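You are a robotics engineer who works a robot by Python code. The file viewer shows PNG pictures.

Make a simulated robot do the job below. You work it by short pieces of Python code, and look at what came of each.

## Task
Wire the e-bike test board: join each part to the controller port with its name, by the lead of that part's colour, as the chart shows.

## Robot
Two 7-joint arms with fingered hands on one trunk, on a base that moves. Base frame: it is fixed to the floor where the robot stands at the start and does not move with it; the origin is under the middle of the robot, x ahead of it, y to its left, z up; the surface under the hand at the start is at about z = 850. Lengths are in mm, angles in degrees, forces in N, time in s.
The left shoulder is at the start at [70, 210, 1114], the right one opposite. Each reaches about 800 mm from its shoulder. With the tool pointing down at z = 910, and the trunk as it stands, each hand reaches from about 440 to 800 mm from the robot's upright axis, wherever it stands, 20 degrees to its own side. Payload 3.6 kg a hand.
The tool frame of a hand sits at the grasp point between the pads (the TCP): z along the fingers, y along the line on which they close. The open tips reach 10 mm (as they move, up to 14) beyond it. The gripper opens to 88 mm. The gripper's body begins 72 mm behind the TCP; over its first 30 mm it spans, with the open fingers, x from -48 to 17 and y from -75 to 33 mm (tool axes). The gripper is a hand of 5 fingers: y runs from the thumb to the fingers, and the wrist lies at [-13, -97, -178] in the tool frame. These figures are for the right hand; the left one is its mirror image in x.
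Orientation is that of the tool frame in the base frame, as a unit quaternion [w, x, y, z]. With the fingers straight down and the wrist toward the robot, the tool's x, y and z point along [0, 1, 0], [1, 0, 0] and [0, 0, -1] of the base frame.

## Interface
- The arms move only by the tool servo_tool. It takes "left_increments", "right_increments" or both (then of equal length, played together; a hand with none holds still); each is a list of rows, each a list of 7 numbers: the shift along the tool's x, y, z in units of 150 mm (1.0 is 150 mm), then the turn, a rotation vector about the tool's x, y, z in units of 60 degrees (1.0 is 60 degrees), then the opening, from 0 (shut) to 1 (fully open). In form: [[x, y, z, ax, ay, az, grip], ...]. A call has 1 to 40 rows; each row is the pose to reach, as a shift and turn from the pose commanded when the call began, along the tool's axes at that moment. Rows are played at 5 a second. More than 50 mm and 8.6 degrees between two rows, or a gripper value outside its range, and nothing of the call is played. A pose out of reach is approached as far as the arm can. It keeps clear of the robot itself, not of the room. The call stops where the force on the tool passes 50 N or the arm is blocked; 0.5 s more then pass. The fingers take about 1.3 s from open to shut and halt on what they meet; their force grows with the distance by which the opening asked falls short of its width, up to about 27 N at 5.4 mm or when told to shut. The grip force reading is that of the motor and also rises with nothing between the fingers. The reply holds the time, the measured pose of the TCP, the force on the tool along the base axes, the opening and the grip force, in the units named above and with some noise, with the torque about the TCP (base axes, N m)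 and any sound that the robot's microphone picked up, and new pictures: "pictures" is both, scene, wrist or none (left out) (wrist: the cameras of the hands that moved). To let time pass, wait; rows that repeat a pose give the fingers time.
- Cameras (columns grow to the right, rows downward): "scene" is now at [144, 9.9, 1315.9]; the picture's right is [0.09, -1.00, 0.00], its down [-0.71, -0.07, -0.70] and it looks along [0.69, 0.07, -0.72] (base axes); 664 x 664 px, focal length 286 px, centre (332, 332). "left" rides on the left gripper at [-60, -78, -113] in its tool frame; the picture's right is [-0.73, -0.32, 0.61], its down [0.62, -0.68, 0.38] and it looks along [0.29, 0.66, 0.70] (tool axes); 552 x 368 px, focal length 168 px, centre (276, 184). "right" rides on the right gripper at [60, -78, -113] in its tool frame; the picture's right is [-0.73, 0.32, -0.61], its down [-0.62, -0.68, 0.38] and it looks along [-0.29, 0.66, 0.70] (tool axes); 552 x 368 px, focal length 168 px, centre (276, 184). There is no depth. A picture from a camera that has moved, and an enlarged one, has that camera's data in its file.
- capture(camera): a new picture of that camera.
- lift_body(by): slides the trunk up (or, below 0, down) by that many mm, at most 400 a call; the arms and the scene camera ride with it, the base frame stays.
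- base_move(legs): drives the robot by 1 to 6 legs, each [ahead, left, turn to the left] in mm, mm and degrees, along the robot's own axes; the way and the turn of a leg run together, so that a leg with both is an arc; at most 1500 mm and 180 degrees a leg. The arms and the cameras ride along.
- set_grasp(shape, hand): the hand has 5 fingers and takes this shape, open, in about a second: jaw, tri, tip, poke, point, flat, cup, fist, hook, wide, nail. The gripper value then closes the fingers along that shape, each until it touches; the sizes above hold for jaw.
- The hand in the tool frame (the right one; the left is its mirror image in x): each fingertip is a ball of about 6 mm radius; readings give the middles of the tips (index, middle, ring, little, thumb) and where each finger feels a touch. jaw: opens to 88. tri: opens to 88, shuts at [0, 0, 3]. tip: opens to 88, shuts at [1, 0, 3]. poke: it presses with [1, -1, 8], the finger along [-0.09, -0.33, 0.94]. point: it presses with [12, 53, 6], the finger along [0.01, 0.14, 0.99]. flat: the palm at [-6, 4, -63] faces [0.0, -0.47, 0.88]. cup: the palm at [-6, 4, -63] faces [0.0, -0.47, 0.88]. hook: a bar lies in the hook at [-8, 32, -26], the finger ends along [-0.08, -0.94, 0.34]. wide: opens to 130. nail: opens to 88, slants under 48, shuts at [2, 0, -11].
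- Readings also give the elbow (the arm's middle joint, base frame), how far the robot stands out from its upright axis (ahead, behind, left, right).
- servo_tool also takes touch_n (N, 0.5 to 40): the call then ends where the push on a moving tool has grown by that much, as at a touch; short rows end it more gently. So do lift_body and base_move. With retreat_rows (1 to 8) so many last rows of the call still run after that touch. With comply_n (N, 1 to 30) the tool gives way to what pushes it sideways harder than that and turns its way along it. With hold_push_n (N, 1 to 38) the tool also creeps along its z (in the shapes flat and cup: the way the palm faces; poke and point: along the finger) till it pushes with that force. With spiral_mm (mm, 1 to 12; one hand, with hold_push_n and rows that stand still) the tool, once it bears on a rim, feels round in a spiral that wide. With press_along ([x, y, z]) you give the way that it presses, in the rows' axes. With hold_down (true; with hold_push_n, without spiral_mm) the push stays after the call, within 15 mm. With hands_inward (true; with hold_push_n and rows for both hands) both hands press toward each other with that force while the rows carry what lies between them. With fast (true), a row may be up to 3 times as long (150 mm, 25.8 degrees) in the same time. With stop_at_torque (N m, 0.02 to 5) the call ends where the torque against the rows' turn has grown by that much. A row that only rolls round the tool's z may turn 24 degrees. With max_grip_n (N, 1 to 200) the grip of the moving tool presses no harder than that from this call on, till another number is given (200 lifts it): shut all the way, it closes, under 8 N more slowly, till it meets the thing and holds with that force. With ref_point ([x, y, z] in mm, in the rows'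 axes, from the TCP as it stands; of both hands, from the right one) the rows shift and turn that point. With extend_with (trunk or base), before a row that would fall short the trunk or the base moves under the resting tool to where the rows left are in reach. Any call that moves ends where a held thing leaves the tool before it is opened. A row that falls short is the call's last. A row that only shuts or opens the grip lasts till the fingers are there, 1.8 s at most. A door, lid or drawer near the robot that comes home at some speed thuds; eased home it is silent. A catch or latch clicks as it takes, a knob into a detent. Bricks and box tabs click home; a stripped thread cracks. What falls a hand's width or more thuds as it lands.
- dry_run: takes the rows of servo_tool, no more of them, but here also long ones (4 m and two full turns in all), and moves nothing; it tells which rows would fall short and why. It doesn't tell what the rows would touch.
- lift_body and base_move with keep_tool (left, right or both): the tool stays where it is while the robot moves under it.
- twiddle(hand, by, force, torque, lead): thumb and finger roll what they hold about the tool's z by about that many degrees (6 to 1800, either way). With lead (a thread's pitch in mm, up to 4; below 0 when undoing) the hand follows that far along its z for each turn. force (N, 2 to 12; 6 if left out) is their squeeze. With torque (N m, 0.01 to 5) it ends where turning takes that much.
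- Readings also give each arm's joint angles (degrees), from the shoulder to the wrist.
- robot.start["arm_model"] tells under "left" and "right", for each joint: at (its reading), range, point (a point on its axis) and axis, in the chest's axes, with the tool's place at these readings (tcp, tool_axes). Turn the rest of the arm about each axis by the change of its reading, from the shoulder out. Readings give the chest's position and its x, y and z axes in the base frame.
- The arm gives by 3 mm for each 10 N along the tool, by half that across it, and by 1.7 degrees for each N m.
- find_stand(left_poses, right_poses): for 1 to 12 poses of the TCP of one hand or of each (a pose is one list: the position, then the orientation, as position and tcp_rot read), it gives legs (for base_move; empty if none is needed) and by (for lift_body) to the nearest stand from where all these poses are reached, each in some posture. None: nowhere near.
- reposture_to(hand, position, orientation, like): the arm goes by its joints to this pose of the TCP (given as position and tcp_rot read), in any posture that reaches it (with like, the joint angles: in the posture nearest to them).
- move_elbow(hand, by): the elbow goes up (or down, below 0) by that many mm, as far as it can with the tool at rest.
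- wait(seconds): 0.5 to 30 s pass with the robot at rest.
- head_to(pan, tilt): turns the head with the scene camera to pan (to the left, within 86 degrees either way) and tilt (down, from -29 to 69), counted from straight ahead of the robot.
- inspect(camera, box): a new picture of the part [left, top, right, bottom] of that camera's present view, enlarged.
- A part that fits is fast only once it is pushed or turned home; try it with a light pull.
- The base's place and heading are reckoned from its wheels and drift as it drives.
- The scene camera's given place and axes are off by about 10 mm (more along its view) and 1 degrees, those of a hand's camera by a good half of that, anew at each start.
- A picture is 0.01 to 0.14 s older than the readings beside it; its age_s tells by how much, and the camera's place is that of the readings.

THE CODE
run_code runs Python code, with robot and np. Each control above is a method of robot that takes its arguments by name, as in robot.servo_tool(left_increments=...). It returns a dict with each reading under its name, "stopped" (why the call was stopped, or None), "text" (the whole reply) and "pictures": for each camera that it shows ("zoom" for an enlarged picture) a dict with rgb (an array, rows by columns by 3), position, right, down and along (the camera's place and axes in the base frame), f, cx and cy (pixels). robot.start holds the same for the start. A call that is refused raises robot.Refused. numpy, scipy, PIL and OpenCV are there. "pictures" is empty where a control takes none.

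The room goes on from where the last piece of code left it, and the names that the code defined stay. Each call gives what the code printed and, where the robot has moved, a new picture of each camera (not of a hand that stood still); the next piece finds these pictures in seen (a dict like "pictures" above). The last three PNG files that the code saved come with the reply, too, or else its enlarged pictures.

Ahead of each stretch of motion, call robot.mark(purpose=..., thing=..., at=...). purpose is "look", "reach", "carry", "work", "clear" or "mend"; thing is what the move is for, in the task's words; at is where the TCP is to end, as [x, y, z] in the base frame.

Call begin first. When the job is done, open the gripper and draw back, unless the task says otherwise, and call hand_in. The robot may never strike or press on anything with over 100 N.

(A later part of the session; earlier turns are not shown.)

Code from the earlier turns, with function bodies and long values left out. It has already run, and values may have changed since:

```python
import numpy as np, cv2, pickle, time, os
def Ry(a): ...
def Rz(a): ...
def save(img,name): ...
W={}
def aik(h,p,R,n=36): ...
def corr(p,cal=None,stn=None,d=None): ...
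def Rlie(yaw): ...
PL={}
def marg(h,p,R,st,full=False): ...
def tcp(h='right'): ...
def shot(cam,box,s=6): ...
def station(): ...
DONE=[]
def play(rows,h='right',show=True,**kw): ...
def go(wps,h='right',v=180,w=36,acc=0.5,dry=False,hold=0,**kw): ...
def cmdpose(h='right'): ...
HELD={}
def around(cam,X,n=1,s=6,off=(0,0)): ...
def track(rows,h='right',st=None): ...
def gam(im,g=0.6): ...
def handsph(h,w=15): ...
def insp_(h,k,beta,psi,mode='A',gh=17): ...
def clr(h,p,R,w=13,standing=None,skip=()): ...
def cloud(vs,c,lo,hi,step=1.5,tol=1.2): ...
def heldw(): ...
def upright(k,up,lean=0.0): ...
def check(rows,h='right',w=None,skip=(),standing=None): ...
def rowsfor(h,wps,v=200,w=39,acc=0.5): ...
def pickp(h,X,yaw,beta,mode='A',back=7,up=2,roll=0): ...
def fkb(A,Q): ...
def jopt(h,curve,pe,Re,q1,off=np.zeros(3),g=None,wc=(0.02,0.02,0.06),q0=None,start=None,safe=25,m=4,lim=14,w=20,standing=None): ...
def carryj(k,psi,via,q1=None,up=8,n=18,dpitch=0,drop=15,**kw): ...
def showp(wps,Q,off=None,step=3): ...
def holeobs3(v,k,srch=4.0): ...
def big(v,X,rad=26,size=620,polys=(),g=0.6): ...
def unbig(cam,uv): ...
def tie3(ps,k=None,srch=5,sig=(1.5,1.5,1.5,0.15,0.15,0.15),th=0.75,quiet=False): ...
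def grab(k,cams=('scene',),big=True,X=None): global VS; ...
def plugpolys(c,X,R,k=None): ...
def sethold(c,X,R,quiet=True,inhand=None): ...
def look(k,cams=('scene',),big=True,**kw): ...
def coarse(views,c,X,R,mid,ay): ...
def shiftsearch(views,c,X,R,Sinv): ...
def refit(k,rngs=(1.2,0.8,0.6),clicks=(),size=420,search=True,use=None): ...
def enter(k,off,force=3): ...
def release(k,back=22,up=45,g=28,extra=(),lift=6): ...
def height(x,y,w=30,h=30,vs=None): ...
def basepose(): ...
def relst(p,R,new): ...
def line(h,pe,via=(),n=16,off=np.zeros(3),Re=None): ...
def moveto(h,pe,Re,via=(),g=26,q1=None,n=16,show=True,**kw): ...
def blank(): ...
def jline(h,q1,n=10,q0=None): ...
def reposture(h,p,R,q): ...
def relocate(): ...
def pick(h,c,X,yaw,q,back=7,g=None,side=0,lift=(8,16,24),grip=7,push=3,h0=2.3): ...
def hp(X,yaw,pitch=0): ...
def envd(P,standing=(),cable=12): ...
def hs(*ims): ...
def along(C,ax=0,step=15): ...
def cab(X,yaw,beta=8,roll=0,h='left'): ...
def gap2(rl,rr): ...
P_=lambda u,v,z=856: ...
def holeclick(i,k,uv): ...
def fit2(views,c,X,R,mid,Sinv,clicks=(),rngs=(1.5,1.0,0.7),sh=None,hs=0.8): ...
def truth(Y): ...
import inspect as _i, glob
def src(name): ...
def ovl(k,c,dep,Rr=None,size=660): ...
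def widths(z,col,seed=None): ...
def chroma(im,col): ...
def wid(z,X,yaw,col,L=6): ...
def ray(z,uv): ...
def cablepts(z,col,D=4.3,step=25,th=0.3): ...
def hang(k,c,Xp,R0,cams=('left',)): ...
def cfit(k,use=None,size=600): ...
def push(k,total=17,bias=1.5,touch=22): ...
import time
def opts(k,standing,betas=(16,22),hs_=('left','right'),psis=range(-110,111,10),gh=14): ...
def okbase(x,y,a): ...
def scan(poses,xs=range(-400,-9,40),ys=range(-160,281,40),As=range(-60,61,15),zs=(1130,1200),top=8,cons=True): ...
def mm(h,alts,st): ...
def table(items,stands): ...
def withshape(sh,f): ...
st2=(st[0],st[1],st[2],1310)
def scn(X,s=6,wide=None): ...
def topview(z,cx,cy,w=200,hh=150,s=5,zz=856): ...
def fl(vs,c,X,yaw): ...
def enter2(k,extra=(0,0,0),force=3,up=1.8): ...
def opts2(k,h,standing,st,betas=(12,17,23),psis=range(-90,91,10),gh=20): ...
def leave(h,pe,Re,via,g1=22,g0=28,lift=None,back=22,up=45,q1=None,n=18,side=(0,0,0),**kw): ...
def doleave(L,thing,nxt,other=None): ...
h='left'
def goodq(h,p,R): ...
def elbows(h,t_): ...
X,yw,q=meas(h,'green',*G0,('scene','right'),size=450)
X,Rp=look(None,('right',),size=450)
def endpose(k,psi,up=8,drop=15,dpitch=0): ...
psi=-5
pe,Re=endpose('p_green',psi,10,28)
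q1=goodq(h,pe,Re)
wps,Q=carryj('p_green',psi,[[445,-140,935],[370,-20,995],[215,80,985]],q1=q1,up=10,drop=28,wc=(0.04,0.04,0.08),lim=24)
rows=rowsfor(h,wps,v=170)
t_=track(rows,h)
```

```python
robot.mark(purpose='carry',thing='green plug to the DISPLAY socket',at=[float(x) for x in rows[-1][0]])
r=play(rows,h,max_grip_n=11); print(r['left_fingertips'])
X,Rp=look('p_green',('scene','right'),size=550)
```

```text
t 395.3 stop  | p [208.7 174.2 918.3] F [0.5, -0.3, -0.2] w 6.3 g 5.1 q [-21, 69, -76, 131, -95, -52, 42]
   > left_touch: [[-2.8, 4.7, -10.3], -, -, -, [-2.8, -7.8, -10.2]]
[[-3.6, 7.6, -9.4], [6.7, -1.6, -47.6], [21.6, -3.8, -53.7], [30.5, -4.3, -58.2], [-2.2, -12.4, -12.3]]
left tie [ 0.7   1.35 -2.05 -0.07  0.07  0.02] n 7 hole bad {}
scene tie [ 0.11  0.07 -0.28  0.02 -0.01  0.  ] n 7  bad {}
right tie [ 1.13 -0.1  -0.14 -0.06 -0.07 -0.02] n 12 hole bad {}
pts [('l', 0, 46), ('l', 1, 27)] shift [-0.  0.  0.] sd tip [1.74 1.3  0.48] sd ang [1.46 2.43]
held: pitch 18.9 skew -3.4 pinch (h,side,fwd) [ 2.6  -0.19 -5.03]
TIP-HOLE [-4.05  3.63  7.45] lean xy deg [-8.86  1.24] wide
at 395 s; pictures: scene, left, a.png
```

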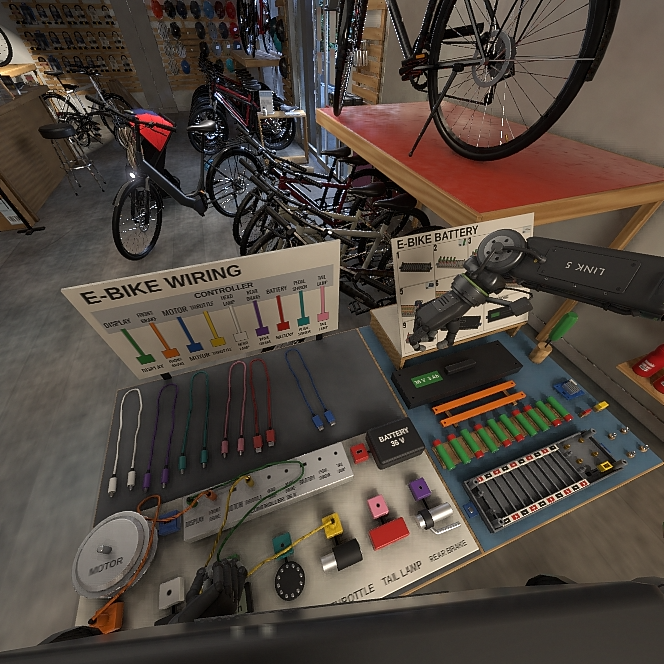

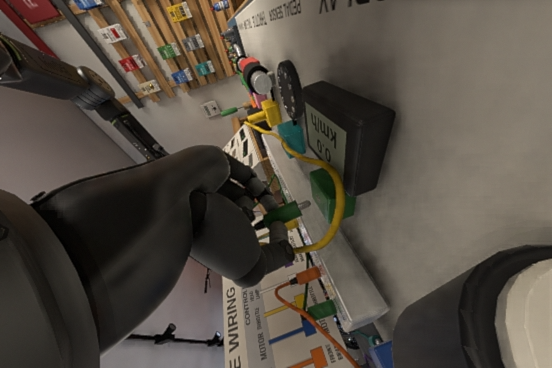

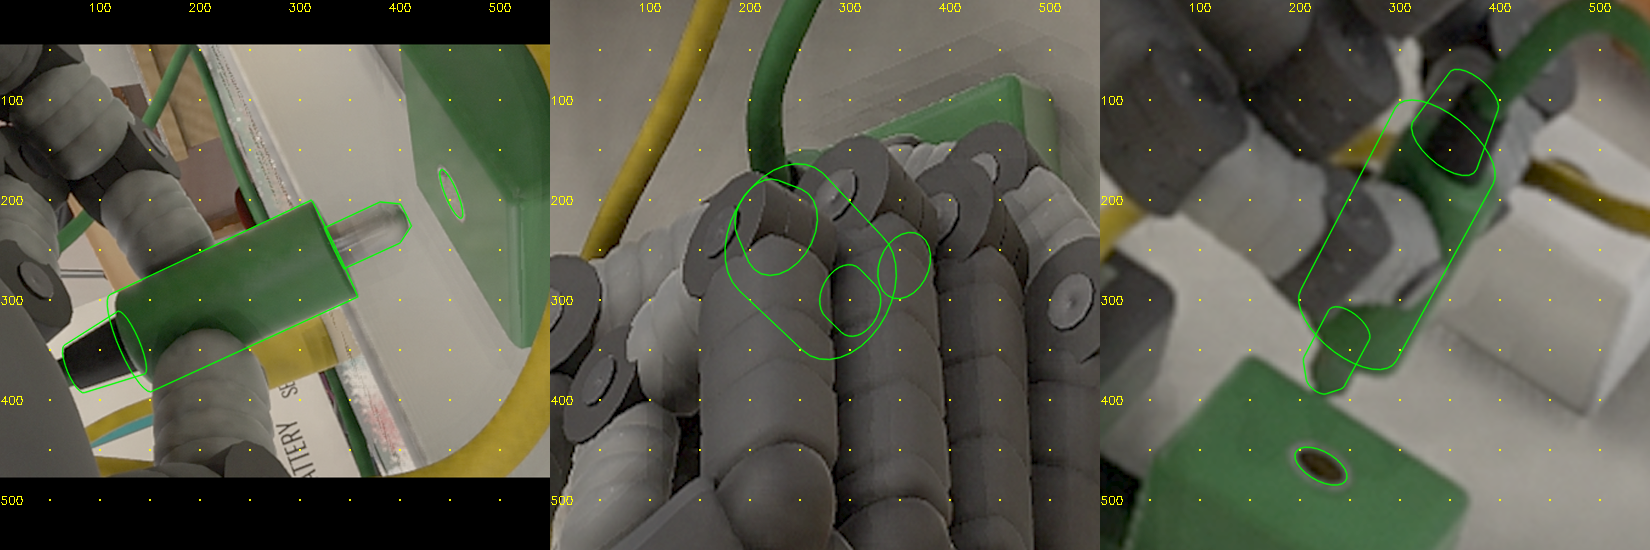

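```python
X,Rp=refit('p_green',clicks=[('right',(221,390),23.6),('right',(387,97),-22)],use=[0,2],size=550)
save(hs(big(VS[2],X+[0,0,-4],rad=30,size=700),big(VS[2],X+[0,0,-4],rad=30,size=700,polys=plugpolys('green',X,Rp,'p_green'))),'b')
```

```text
pts [('l', 0, 47), ('l', 1, 28)] shift [ 0.77 -0.43  0.09] sd tip [0.19 0.36 0.22] sd ang [0.54 0.31]
held: pitch 18.3 skew -2.0 pinch (h,side,fwd) [ 3.1  -0.39 -4.79]
TIP-HOLE [-3.12  2.68  7.7 ] lean xy deg [-9.62 -0.1 ] wide
at 395 s; pictures: a.png, b.png
```

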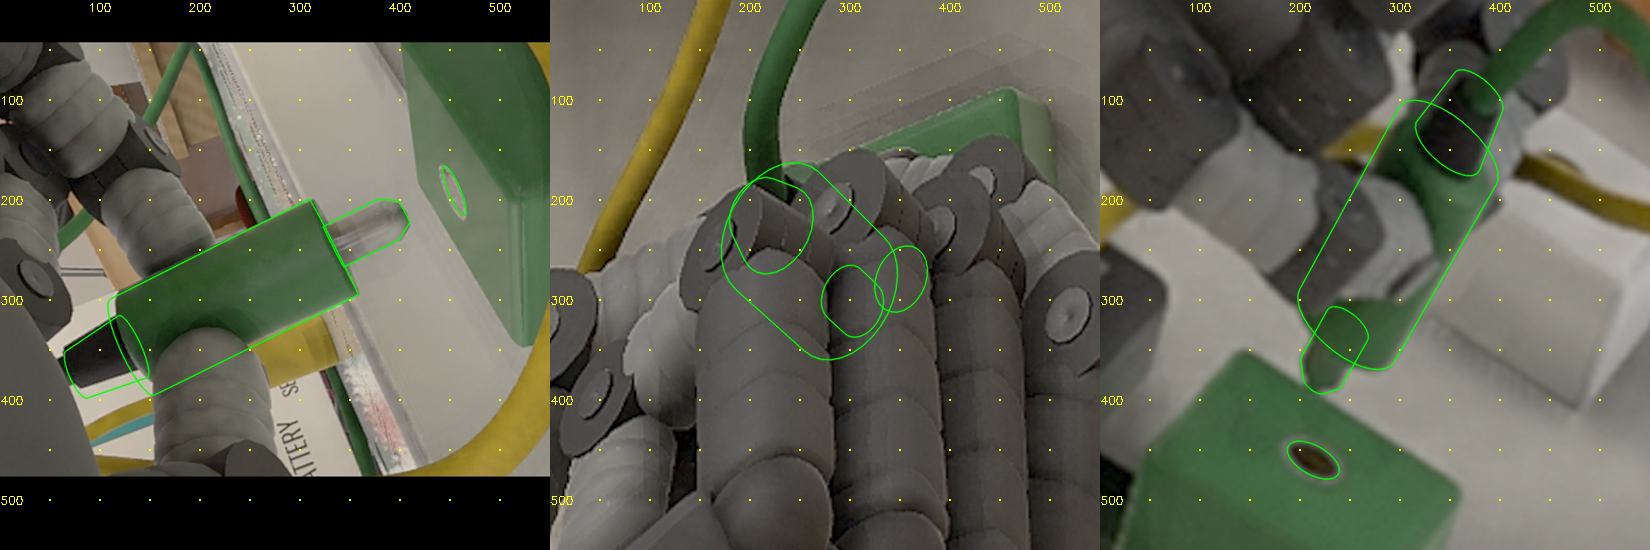

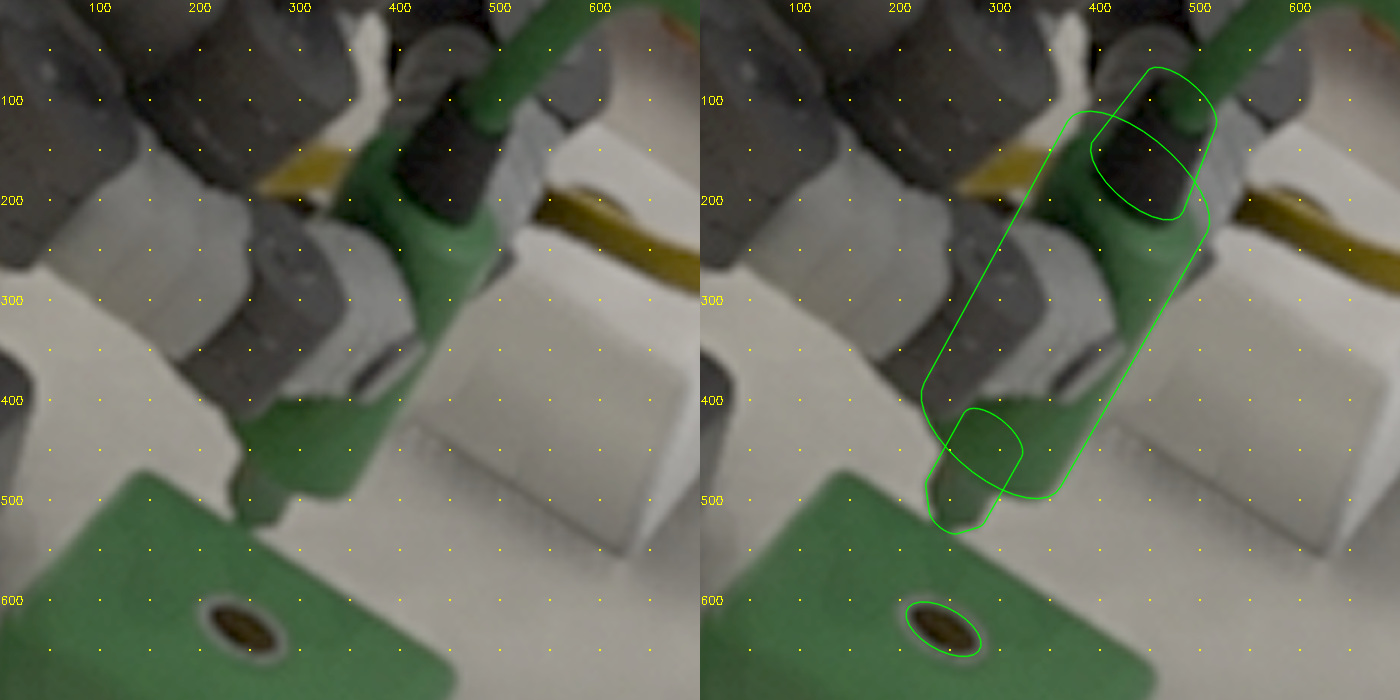

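```python
pu,Ru=upright('p_green',2.5); print(clr(h,pu,Ru,13,skip=('p_green',)),clr(h,pu-[0,0,15],Ru,13,skip=('p_green',)),marg(h,pu,Ru,station()))
robot.mark(purpose='carry',thing='green plug to the DISPLAY socket',at=[float(x) for x in pu])
go([(pu,Ru,0)],h,v=60,w=25,acc=0.2,max_grip_n=11)
X,Rp=look('p_green',('right',),size=650)
```

```text
[(16.4, 'board', 69), (26.4, 'b_green', 14)] [(1.4, 'board', 69), (11.4, 'b_green', 14)] 19
t 396.4 stop  | p [206.3 172.  915.1] F [0.5, -0.1, -0.6] w 6.3 g 5.0 q [-21, 64, -77, 124, -105, -58, 41]
   > left_touch: [[-2.3, 4.8, -9.6], -, -, -, [-2.4, -7.5, -10.8]]
left tie [ 0.19  1.49 -1.75 -0.02  0.12  0.14] n 7  bad {}
right tie [ 0.71 -0.12 -0.58 -0.03 -0.1  -0.06] n 12 hole bad {}
pts [('l', 0, 47), ('l', 1, 28)] shift [-0.  0. -0.] sd tip [1.68 1.59 1.04] sd ang [1.43 2.39]
held: pitch 18.9 skew -3.4 pinch (h,side,fwd) [ 2.22  0.01 -4.89]
TIP-HOLE [-2.02  0.53  1.69] lean xy deg [0.8  1.22] wide
at 397 s; pictures: scene, left, a.png
```

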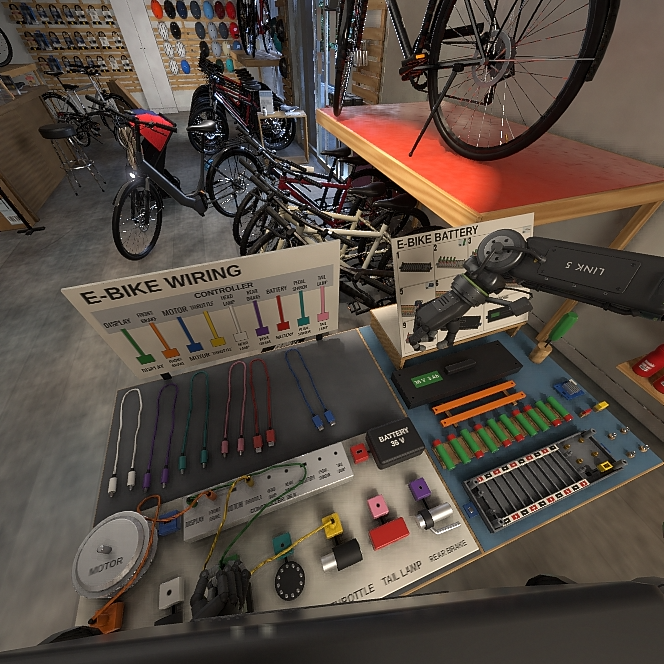

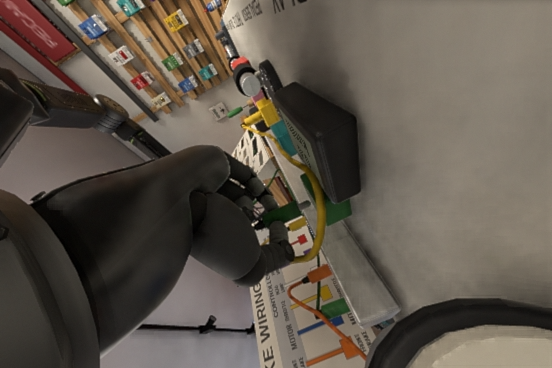

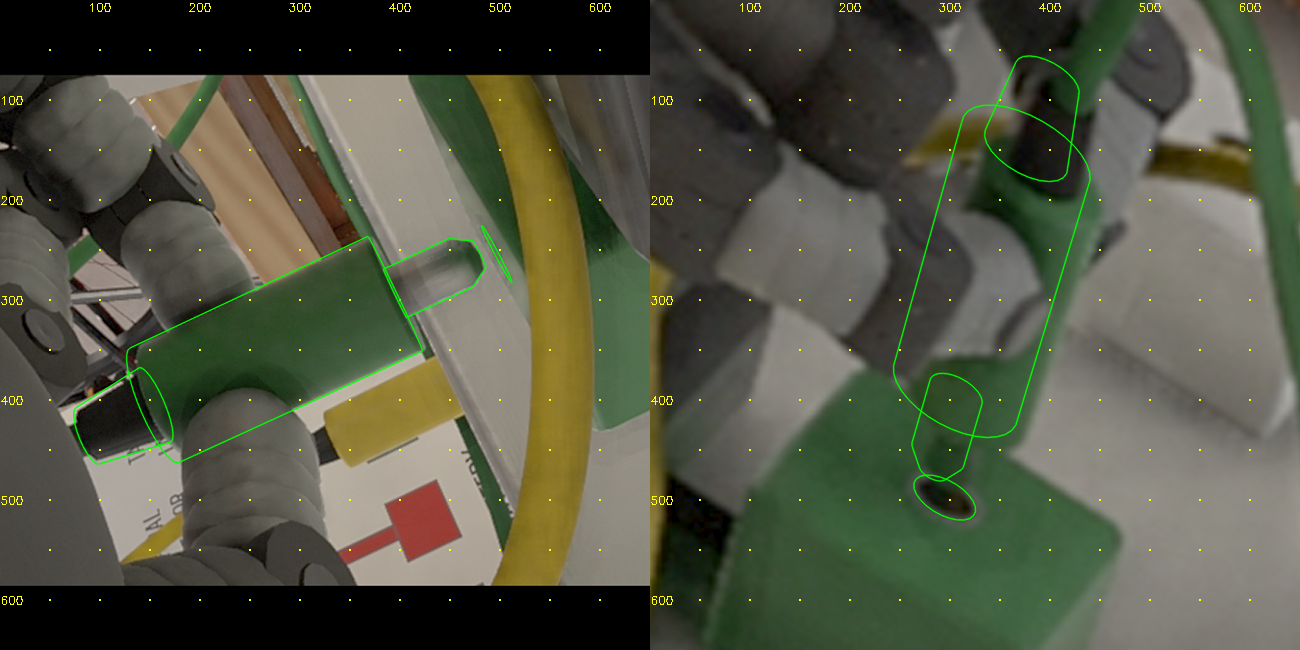

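```python
X,Rp=refit('p_green',clicks=[('right',(298,484),23.6),('right',(417,88),-22)],size=650)
save(hs(big(VS[1],X+[0,0,-12],rad=20,size=700,g=0.45),big(VS[1],X+[0,0,-12],rad=20,size=700,polys=plugpolys('green',X,Rp,'p_green'))),'b')
```

```text
pts [('l', 0, 46), ('l', 1, 28)] shift [ 1.43 -0.09  0.17] sd tip [0.27 1.05 0.65] sd ang [0.53 0.34]
held: pitch 19.2 skew -2.3 pinch (h,side,fwd) [ 2.79  0.07 -4.92]
TIP-HOLE [ 0.03 -0.21  1.84] lean xy deg [0.91 0.14] wide
at 397 s; pictures: a.png, b.png
```

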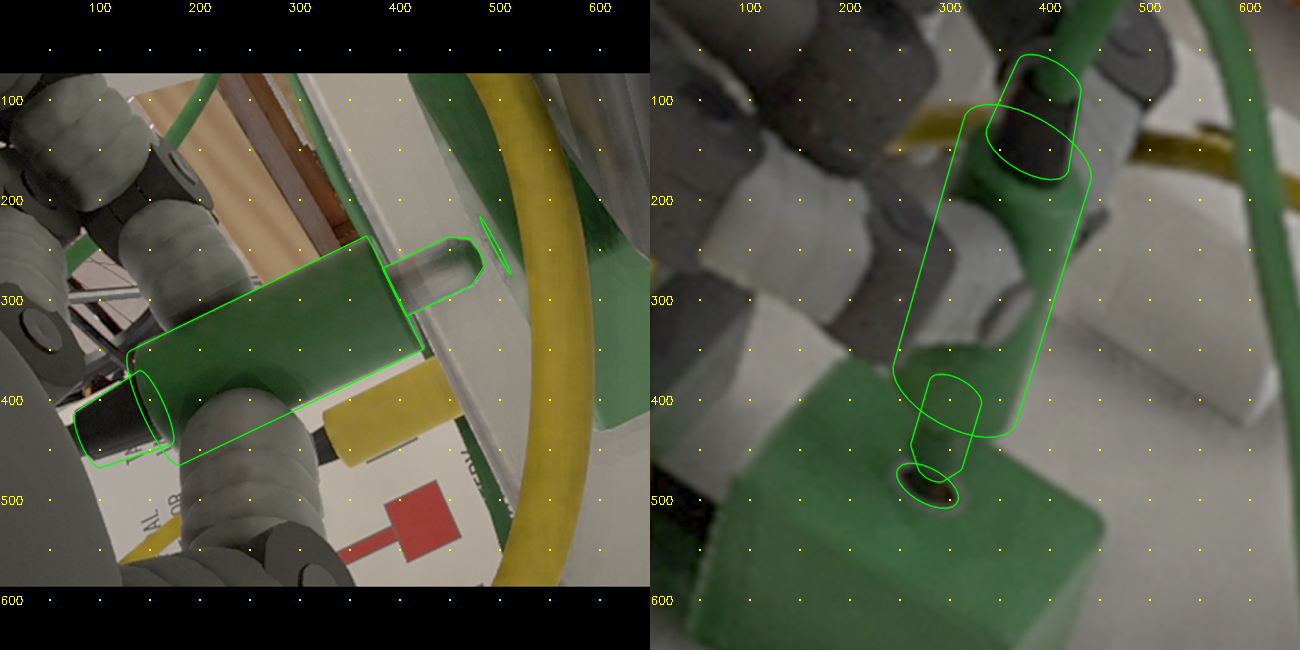

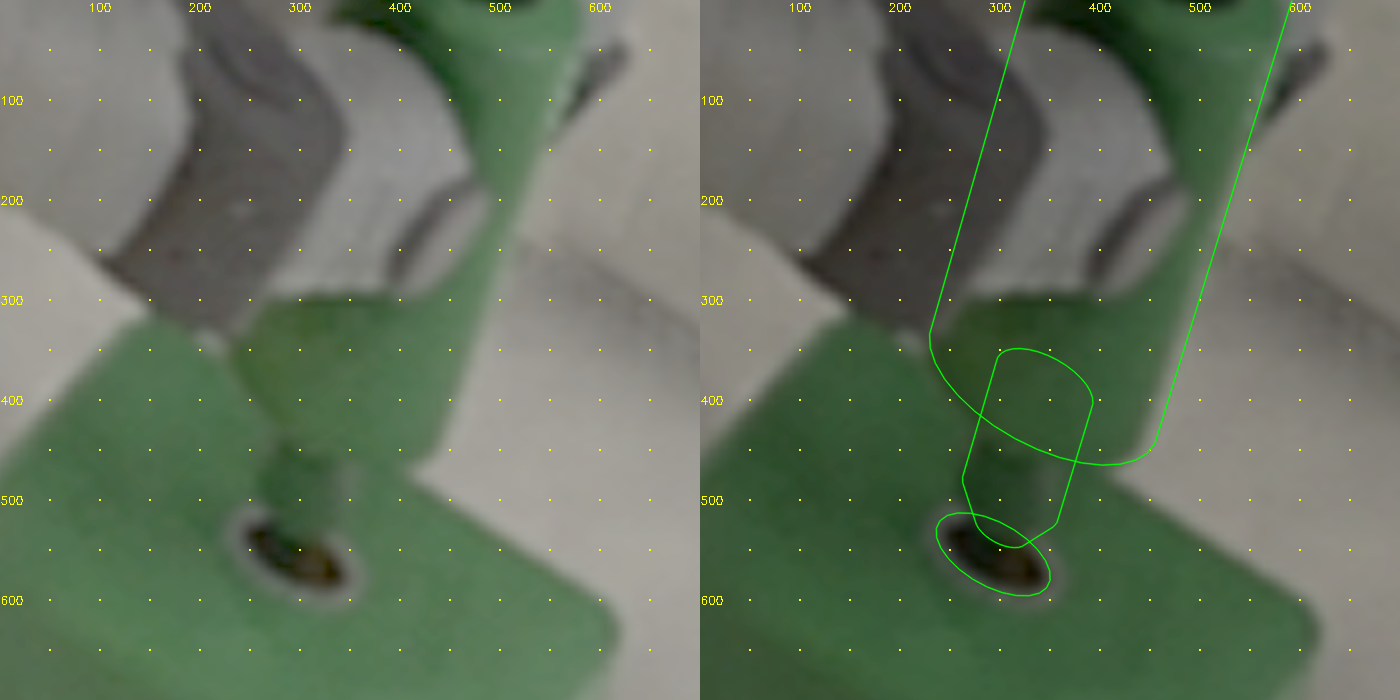

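```python
def enter2(k,extra=(0,0,0),force=3,up=1.8,lean=0.):
    h=HELD['h']; pu,Ru=upright(k,up,lean); pu=pu+np.array(extra,float); p,R=tcp(h)
    robot.mark(purpose='work',thing='%s plug into its socket (%s)'%(HELD['c'],'controller' if k[0]=='c' else 'part'),at=[float(x) for x in pu-[0,0,12]])
    rows=[(pu,Ru,0)]*(2 if np.linalg.norm((pu-p)[:2])>2 else 1)+[(pu-[0,0,d],Ru,0) for d in (2,4,6,8,9.6)]
    r=play(rows,h,touch_n=force,max_grip_n=8); dep=pu[2]-tcp(h)[0][2]-up; print('depth by the arm %.1f'%dep); return dep
dep=enter2('p_green',(0.4,0,0),lean=1.5)
if dep>2: print(push('p_green',bias=1.2))
grab('p_green',('right',)); ovl('p_green','green',9.4,size=600)
```

```text
t 398.2 stop stopped in row 6 (left hand): the force on the tool changed by as much as w | p [207.1 173.1 909. ] F [0.7, -0.8, -0.3] w 5.6 g 5.1 q [-21, 65, -76, 125, -102, -56, 42]
   > left_touch: [[-3.3, 4.7, -10.5], -, -, -, [-2.0, -8.1, -10.5]]
depth by the arm 3.9
t 400.1 stop  | p [207.8 173.6 898.5] F [0.8, -0.1, 19.4] w 4.9 g 25.8 q [-21, 63, -76, 122, -104, -56, 44]
   > left_touch: [[-3.5, 5.7, -9.9], -, -, -, [0.8, -7.2, -12.4]]
   > heard: snap
went 10.5 [-2.5, 7.8, -9.7] [1.9, -10.4, -13.2]
True
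left tie [ 0.28  1.65 -0.66 -0.15  0.06  0.13] n 5  bad {}
right tie [ 0.3  -0.2  -0.54 -0.02 -0.06 -0.  ] n 12  bad {}
at 400 s; pictures: scene, left, a.png
```

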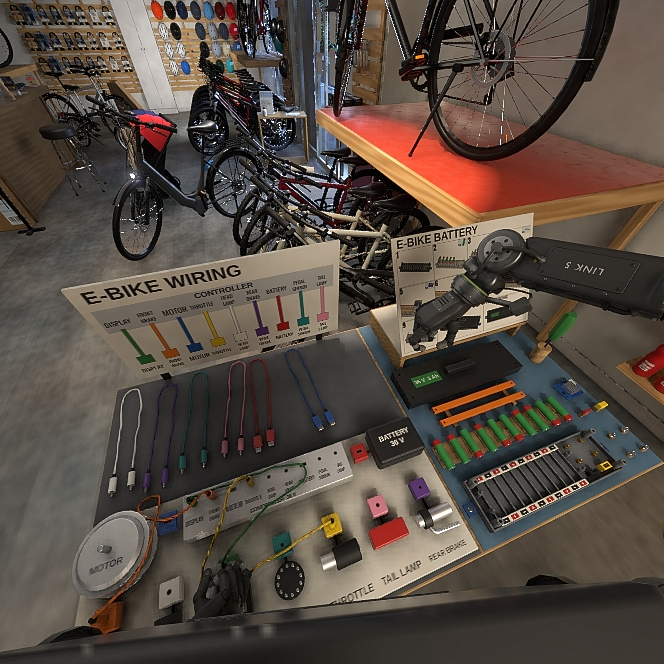

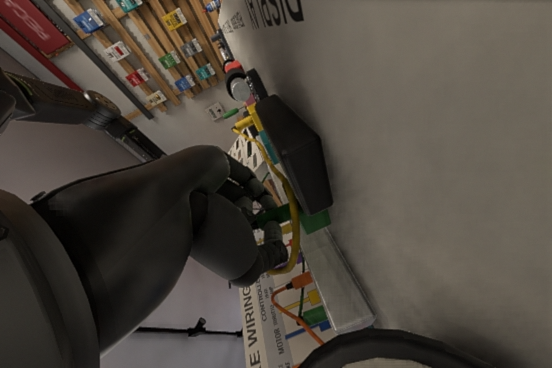

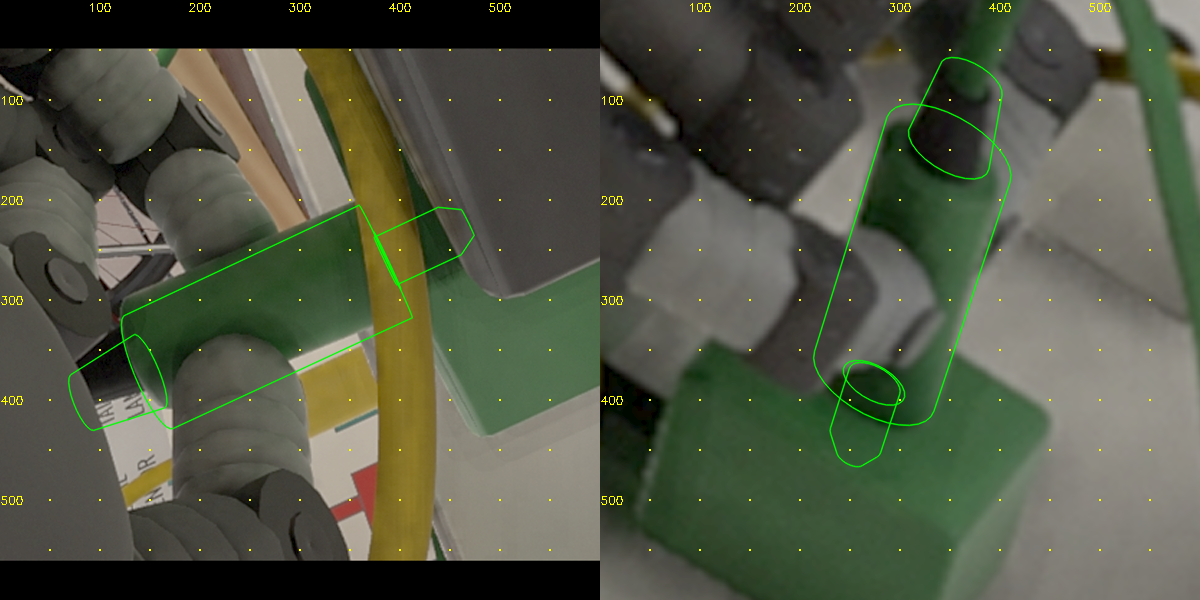

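```python
if 'p_green' not in DONE: DONE.append('p_green')
a=scn([290,110,920],3.5); z=around('right',[290,110,920],1,4); zw=shot('right',[0,0,552,368],2.5); tie3([z,zw],None); z=corr(z)
C=cloud([a,z],'green',[215,-20,880],[370,222,1010],step=2,tol=0.3); print(along(C,1,16))
save(hs(gam(a['rgb']),gam(cv2.resize(z['rgb'],None,fx=1.8,fy=1.8))),'a')
```

```text
scene tie [ 0.13 -0.03 -0.22  0.03 -0.01  0.02] n 15  bad {'c_blue': 0.8}
right tie [ 0.18 -0.07 -0.43 -0.05 -0.07 -0.02] n 10  bad {}
[[299, 6, 900], [306, 6, 899], [251, 22, 1004], [255, 22, 995], [268, 22, 952], [272, 22, 936], [275, 22, 924], [279, 22, 912], [282, 22, 900], [320, 22, 896], [250, 38, 992], [254, 38, 983], [272, 38, 917], [276, 38, 902], [280, 38, 890], [283, 38, 880], [323, 38, 896], [323, 38, 902], [249, 54, 980], [253, 54, 970], [264, 54, 931], [266, 54, 924], [270, 54, 910], [273, 54, 898], [277, 54, 885], [327, 54, 896], [249, 70, 967], [253, 70, 957], [258, 70, 942], [260, 70, 932], [263, 70, 922], [265, 70, 912], [269, 70, 898], [272, 70, 885], [330, 70, 895], [329, 70, 902], [249, 86, 953], [254, 86, 943], [257, 86, 932], [259, 86, 922], [263, 86, 907], [266, 86, 892], [269, 86, 882], [328, 86, 899], [331, 86, 890], [331, 86, 884], [239, 102, 957], [245, 102, 946], [248, 102, 936], [256, 102, 912], [261, 102, 896], [264, 102, 884], [330, 102, 890], [329, 102, 898], [229, 118, 959], [234, 118, 951], [238, 118, 942], [331, 118, 897], [222, 134, 956], [226, 134, 949], [216, 150, 949], [326, 166, 903], [328, 166, 891], [331, 166, 881], [215, 182, 883], [326, 182, 905], [327, 182, 896], [320, 214, 919]]
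at 400 s; pictures: a.png
```

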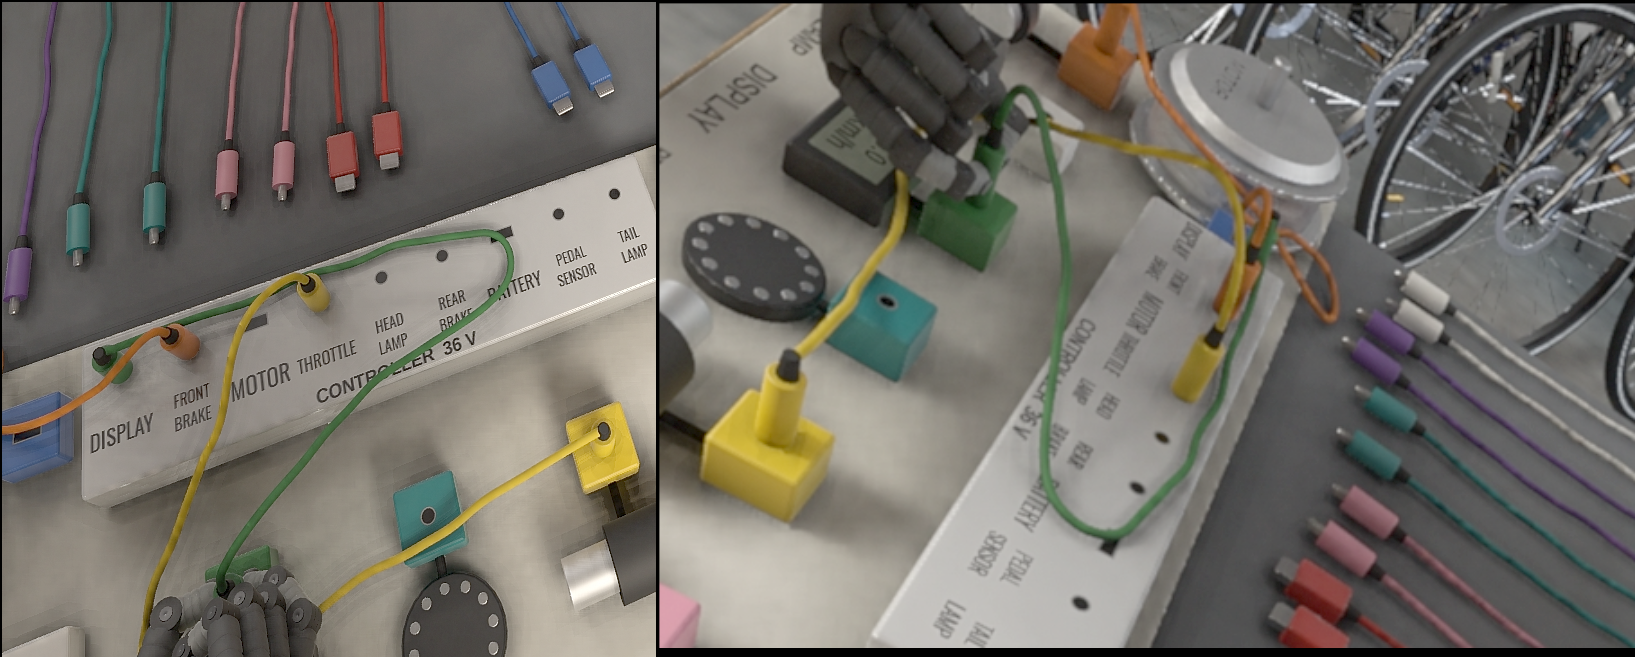

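```python
B0=PL[('blue',0)]; B1=PL[('blue',1)]
itb=withshape('tip',lambda:[('B1R','right',[pickp('right',*B1,32)]),('B0L','left',[pickp('left',*B0,32)]),('pbL','left',[insp_('left','p_blue',32,0,gh=25)]),('cbR','right',[insp_('right','c_blue',32,0,gh=25)])])
t0=time.time(); o=scan([(h_,al) for n,h_,al in itb],xs=range(-100,-9,30),ys=range(-45,76,30),As=range(-10,31,10),zs=(1200,1260,1320,1370)); print(len(o),time.time()-t0)
for x in o[:14]: print(x)
blank()
```

```text
20 2.236034870147705
(14, -10, -45, 10, 1320, [20, 14, 33, 26])
(10, -10, -45, 0, 1320, [10, 29, 32, 24])
(10, -10, 45, 0, 1260, [12, 28, 10, 10])
(9, -10, -15, 0, 1320, [9, 28, 28, 28])
(9, -10, 15, 0, 1260, [13, 32, 13, 9])
(9, -10, 15, 0, 1320, [9, 25, 25, 33])
(8, -10, 45, 0, 1320, [8, 21, 22, 32])
(8, -10, 75, 0, 1260, [10, 23, 8, 12])
(7, -10, -45, 0, 1260, [15, 29, 21, 7])
(7, -10, 45, 10, 1260, [15, 10, 13, 7])
(6, -40, -45, 0, 1260, [6, 25, 23, 14])
(6, -40, -45, 10, 1260, [15, 13, 26, 6])
(6, -40, -15, 0, 1260, [6, 25, 19, 13])
(6, -40, -15, 10, 1260, [15, 9, 22, 6])
at 400 s; pictures: a.png
```

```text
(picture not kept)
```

```python
def clr3(h,p,R,w,skip=(),standing=None):
    S=handsph(h,w); P=p+S[:,:3]@R.T; D=envd(P,DONE if standing is None else standing); return sorted((round(float((d-S[:,3]).min()),1),k,int((d-S[:,3]).argmin())) for k,d in D.items() if k not in skip)[:3]
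def f_():
    for k,h_ in (('p_blue','left'),('p_blue','right'),('c_blue','right'),('c_blue','left')):
        for be in (25,32,40): print(k,h_,be,clr3(h_,*insp_(h_,k,be,0,gh=20),18,skip=(k,)))
withshape('tip',f_)
itb=withshape('tip',lambda:[('B1R','right',[pickp('right',*B1,34)]),('B0L','left',[pickp('left',*B0,34)]),('pbL','left',[insp_('left','p_blue',34,0,gh=25)]),('cbR','right',[insp_('right','c_blue',34,0,gh=25)]),('cbL','left',[insp_('left','c_blue',34,0,gh=25)]),('B1L','left',[pickp('left',*B1,34)])])
table(itb,[(-15,y,a,z) for y in (-20,-45,-70) for a in (5,10) for z in (1290,1320)])
blank()
```

```text
p_blue left 25 [(-5.1, 'fbrake', 69), (-2.9, 'motor', 16), (6.7, 'ctrl', 4)]
p_blue left 32 [(-1.7, 'motor', 16), (7.7, 'ctrl', 4), (9.6, 'p_orange', 69)]
p_blue left 40 [(-0.9, 'motor', 15), (8.7, 'ctrl', 4), (12.0, 'p_orange', 69)]
p_blue right 25 [(-3.7, 'motor', 4), (7.4, 'display', 69), (7.6, 'ctrl', 17)]
p_blue right 32 [(-3.0, 'motor', 3), (8.9, 'ctrl', 16), (13.2, 'p_green', 69)]
p_blue right 40 [(-2.2, 'motor', 3), (10.0, 'ctrl', 16), (13.6, 'b_blue', 13)]
c_blue right 25 [(1.5, 'c_orange', 4), (1.9, 'c_yellow', 17), (13.8, 'ctrl', 13)]
c_blue right 32 [(1.2, 'c_yellow', 17), (1.3, 'c_orange', 4), (13.8, 'ctrl', 13)]
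c_blue right 40 [(0.4, 'c_yellow', 17), (0.9, 'c_orange', 4), (13.9, 'ctrl', 13)]
c_blue left 25 [(1.3, 'c_yellow', 4), (2.1, 'c_orange', 17), (3.4, 'lamp', 69)]
c_blue left 32 [(1.1, 'c_yellow', 4), (1.5, 'c_orange', 17), (13.8, 'ctrl', 13)]
c_blue left 40 [(0.6, 'c_orange', 17), (0.7, 'c_yellow', 4), (13.9, 'ctrl', 13)]
                              B1R      B0L      pbL      cbR      cbL      B1L
     (-15, -20, 5, 1290)       13       22       23       15       12       16
     (-15, -20, 5, 1320)       11       16       29       29       18       -1
    (-15, -20, 10, 1290)       17       12       25       11       14       -1
    (-15, -20, 10, 1320)       15       -1       30       30       20       -1
     (-15, -45, 5, 1290)       14       22       25       15       13       19
     (-15, -45, 5, 1320)       11       18       32       25       19       -1
    (-15, -45, 10, 1290)       17       15       28       11       15       -1
    (-15, -45, 10, 1320)       15       -1       33       26       21       -1
     (-15, -70, 5, 1290)       14       21       26       16       15       20
     (-15, -70, 5, 1320)       10       18       36       22       20       14
    (-15, -70, 10, 1290)       18       15       31       12       16       11
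    (-15, -70, 10, 1320)       15       -1       37       24       22       -1
at 400 s; pictures: a.png
```

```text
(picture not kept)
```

```python
def pre(p,R,tgt):
    """where a pose must be now so that it is (p,R) after the base has gone to tgt=(x,y,psi,dz)"""
    b=basepose(); Q=Rz(b[2]-tgt[2]); return Q@(np.array(p,float)-[tgt[0],tgt[1],tgt[3]])+[b[0],b[1],0],Q@R
h='left'; TG=(-15,-45,7,-8)
pw,Rw=withshape('tip',lambda:pickp('left',B0[0]+[-10,20,120],B0[1],30)); pe,Re=pre(pw,Rw,TG); print(pe); q1=goodq(h,pe,Re)
L=leave(h,pe,Re,[[195,150,1000],[270,70,1040]],g1=40,q1=q1,back=18,up=45,wc=(0.05,0.05,0.08)); gap2(L['rows'],[(*cmdpose('right'),0.2)])
blank()
```

```text
[380.99 -85.2  986.79]
goal q 29 [85, 17, -115, 76, -34, 52, 131] [84, 17, -113, 76, -36, 52, 133]
   [202. 143. 981.] z [ 0.8 -0.4 -0.3] [-4, 73, -92, 130, -121, -58, 73]
   [ 238.  103. 1001.] z [ 0.7 -0.7 -0.4] [20, 73, -102, 130, -127, -50, 105]
   [ 282.   51. 1009.] z [ 0.4 -0.7 -0.5] [44, 70, -107, 131, -119, -31, 129]
   [ 318.    3. 1006.] z [ 0.1 -0.6 -0.8] [65, 60, -109, 128, -99, -6, 141]
   [ 347.  -39. 1000.] z [-0.2 -0.3 -0.9] [79, 43, -109, 113, -68, 21, 142]
   [381. -85. 987.] z [-0.5  0.1 -0.9] [84, 17, -113, 76, -36, 52, 133]
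rows 23 clear [(5.4, 'p_green', 30, 0), (24.9, 'lamp', 69, 7), (58.9, 'c_yellow', 17, 12)] | dry: left hand would fall short: row 18, 19, 20, 21, 22, 23 (row 18: joint 3, 7 at its end (1 is at the shoulder); short by 10.0 mm and 6.0 degrees; another posture of the arm reaches the last pose; with extend_with the robot looks for a place from which the rows are in reach) 
track: max err 38.2 min margin 1 end q [  79.   19. -105.   76.  -46.   56.  138.] max step 37.0
[22, 19, 15, 13, 13, 13, 14, 14, 14, 13, 13, 13, 13, 12, 7, 5, 1, 1, 31, 32, 33, 28, 25]
hands gap 128
at 400 s; pictures: scene, a.png
```

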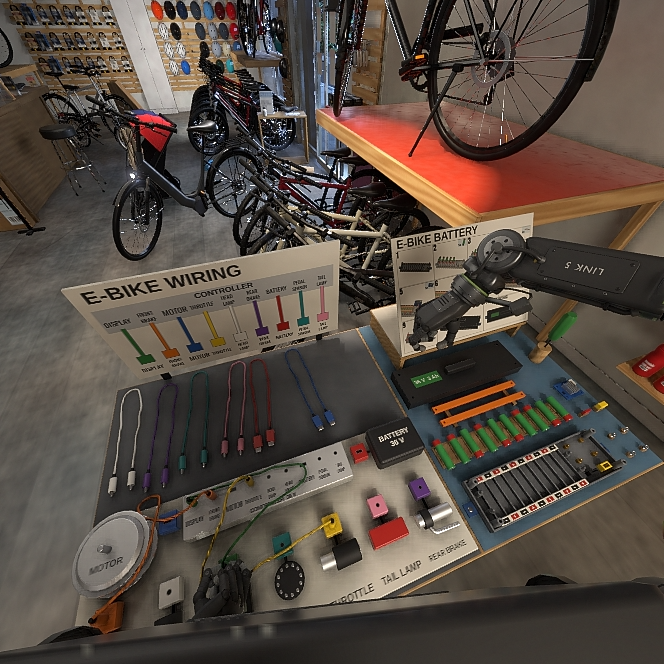

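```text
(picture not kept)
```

```python
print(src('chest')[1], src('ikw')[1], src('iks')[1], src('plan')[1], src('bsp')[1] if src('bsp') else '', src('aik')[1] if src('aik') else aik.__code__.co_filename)
st2=(-12,-46,7,1300)
def alliks(h,p,R,st):
    Rb=Rz(st[2]); o=aik(h,Rb.T@(np.array(p,float)-[st[0],st[1],st[3]]),Rb.T@R,36); return [(round(t[0]),t[1].round(0).astype(int).tolist(),round(t[2][2]+st[3])) for t in o if t[0]>3]
for n,h_,al in itb[:5]:
    o=alliks(h_,*al[0],st2); sg=1
    print(n); print('  q6<0',[x for x in o if x[1][5]<0][:3]); print('  q6>0',[x for x in o if x[1][5]>0][:3])
blank()
```

```text
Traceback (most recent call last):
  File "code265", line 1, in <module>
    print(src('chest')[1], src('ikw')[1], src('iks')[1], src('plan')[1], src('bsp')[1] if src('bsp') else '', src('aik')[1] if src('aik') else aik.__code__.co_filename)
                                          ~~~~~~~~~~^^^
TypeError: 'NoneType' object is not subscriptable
at 400 s; pictures: none, as the robot has not moved
```

```python
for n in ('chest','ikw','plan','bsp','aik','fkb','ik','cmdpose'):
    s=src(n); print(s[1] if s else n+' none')
st2=(-12,-46,7,1300)
def alliks(h,p,R,st):
    Rb=Rz(st[2]); o=aik(h,Rb.T@(np.array(p,float)-[st[0],st[1],st[3]]),Rb.T@R,36); return [(round(t[0]),t[1].round(0).astype(int).tolist(),round(t[2][2]+st[3])) for t in o if t[0]>3]
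for n,h_,al in itb[:5]:
    o=alliks(h_,*al[0],st2); sg=1
    print(n); print('  q6<0',[x for x in o if x[1][5]<0][:3]); print('  q6>0',[x for x in o if x[1][5]>0][:3])
blank()
```

```text
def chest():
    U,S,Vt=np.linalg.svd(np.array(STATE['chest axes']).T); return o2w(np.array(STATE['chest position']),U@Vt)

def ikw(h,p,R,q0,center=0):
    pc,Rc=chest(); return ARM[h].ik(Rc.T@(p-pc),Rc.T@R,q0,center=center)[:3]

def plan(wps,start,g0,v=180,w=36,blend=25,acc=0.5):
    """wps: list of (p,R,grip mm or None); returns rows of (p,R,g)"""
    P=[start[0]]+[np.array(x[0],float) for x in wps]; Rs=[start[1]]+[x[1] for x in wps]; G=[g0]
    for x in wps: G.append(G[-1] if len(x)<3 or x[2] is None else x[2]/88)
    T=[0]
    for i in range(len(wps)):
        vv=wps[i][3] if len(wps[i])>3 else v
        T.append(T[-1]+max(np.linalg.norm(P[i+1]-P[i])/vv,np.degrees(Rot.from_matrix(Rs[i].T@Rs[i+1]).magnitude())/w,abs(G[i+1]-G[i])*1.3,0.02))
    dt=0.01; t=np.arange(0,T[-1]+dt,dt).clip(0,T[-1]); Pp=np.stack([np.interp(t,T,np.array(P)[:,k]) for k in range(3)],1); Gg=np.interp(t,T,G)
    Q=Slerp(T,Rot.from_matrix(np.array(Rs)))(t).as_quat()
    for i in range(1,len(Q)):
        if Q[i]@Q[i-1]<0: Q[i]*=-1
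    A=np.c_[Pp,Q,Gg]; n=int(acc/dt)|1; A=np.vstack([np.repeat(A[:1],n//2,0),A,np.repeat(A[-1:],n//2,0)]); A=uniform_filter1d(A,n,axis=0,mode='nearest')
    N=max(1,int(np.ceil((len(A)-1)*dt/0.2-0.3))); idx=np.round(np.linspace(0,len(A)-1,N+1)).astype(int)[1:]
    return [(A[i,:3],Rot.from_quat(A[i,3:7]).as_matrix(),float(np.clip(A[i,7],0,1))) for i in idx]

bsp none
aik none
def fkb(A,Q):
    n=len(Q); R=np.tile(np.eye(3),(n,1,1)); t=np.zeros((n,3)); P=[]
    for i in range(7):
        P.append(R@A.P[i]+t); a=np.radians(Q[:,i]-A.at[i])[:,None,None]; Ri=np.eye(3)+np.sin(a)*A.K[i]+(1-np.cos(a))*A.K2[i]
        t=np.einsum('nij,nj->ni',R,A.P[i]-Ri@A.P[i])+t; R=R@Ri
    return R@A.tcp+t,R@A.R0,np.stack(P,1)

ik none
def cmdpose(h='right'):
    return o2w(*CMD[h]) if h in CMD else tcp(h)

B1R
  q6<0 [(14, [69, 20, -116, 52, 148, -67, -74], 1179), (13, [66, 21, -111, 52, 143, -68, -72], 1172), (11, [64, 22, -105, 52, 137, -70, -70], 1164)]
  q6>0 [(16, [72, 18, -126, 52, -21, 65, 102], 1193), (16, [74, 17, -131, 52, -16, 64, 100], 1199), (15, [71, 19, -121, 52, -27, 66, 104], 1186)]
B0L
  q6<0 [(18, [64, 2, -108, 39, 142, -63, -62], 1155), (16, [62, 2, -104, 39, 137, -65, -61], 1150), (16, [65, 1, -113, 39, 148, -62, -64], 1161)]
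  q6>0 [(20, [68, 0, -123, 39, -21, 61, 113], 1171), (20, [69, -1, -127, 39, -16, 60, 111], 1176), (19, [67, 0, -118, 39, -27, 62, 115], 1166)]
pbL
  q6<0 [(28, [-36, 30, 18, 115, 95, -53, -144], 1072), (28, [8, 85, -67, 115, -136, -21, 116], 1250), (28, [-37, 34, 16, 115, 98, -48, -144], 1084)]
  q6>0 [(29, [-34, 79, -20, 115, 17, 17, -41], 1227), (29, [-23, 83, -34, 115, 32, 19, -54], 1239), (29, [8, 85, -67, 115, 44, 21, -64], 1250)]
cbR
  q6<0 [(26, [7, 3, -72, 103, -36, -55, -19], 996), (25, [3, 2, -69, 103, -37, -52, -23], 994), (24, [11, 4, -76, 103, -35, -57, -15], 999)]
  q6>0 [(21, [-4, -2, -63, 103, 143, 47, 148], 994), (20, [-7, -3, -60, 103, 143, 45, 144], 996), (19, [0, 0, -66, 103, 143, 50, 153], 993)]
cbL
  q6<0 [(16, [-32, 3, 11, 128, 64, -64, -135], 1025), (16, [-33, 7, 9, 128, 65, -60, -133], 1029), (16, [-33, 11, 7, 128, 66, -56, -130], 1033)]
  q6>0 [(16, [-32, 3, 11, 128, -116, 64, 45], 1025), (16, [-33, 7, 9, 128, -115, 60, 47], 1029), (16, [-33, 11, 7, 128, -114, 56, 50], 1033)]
at 400 s; pictures: a.png
```

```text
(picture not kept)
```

```python
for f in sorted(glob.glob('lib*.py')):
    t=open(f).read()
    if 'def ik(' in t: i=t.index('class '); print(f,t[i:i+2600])
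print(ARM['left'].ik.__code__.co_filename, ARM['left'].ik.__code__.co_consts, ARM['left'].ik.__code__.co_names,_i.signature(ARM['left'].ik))
blank()
```

```text
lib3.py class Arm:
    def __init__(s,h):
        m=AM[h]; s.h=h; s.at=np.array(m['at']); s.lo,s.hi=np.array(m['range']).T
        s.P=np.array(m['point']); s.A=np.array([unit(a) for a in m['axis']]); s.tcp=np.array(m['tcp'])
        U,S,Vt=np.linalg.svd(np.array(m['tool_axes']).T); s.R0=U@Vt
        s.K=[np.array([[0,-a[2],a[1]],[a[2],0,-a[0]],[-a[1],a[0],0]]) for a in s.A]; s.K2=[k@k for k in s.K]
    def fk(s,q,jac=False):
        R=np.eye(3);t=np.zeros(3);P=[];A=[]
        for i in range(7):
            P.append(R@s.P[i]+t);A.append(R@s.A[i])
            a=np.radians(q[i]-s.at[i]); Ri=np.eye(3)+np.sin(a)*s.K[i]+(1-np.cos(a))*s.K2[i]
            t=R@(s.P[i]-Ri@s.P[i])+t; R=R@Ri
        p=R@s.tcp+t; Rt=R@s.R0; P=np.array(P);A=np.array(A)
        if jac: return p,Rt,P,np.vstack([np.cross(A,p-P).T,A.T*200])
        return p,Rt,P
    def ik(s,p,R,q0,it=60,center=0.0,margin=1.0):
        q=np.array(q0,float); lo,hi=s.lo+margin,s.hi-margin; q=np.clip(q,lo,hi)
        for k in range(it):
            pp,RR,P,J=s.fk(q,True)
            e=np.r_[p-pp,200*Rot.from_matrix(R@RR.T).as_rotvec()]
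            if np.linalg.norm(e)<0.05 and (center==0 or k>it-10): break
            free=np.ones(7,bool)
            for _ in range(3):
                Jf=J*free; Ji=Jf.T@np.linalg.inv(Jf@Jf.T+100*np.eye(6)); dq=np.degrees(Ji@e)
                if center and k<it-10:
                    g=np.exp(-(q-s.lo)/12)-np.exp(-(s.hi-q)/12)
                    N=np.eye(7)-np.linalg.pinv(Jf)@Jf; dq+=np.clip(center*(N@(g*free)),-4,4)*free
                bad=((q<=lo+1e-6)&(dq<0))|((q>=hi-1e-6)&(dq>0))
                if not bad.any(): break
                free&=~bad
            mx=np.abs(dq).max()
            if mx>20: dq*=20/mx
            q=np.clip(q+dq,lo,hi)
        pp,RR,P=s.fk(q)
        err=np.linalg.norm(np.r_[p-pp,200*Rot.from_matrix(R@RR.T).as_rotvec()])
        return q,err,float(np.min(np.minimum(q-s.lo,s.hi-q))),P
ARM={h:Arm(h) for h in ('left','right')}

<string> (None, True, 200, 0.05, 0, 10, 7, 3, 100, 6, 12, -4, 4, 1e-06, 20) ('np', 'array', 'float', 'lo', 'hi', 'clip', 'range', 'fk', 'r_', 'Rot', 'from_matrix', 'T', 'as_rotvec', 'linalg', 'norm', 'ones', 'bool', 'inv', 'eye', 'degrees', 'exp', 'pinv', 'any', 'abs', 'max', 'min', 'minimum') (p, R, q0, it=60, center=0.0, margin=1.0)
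at 400 s; pictures: a.png
```

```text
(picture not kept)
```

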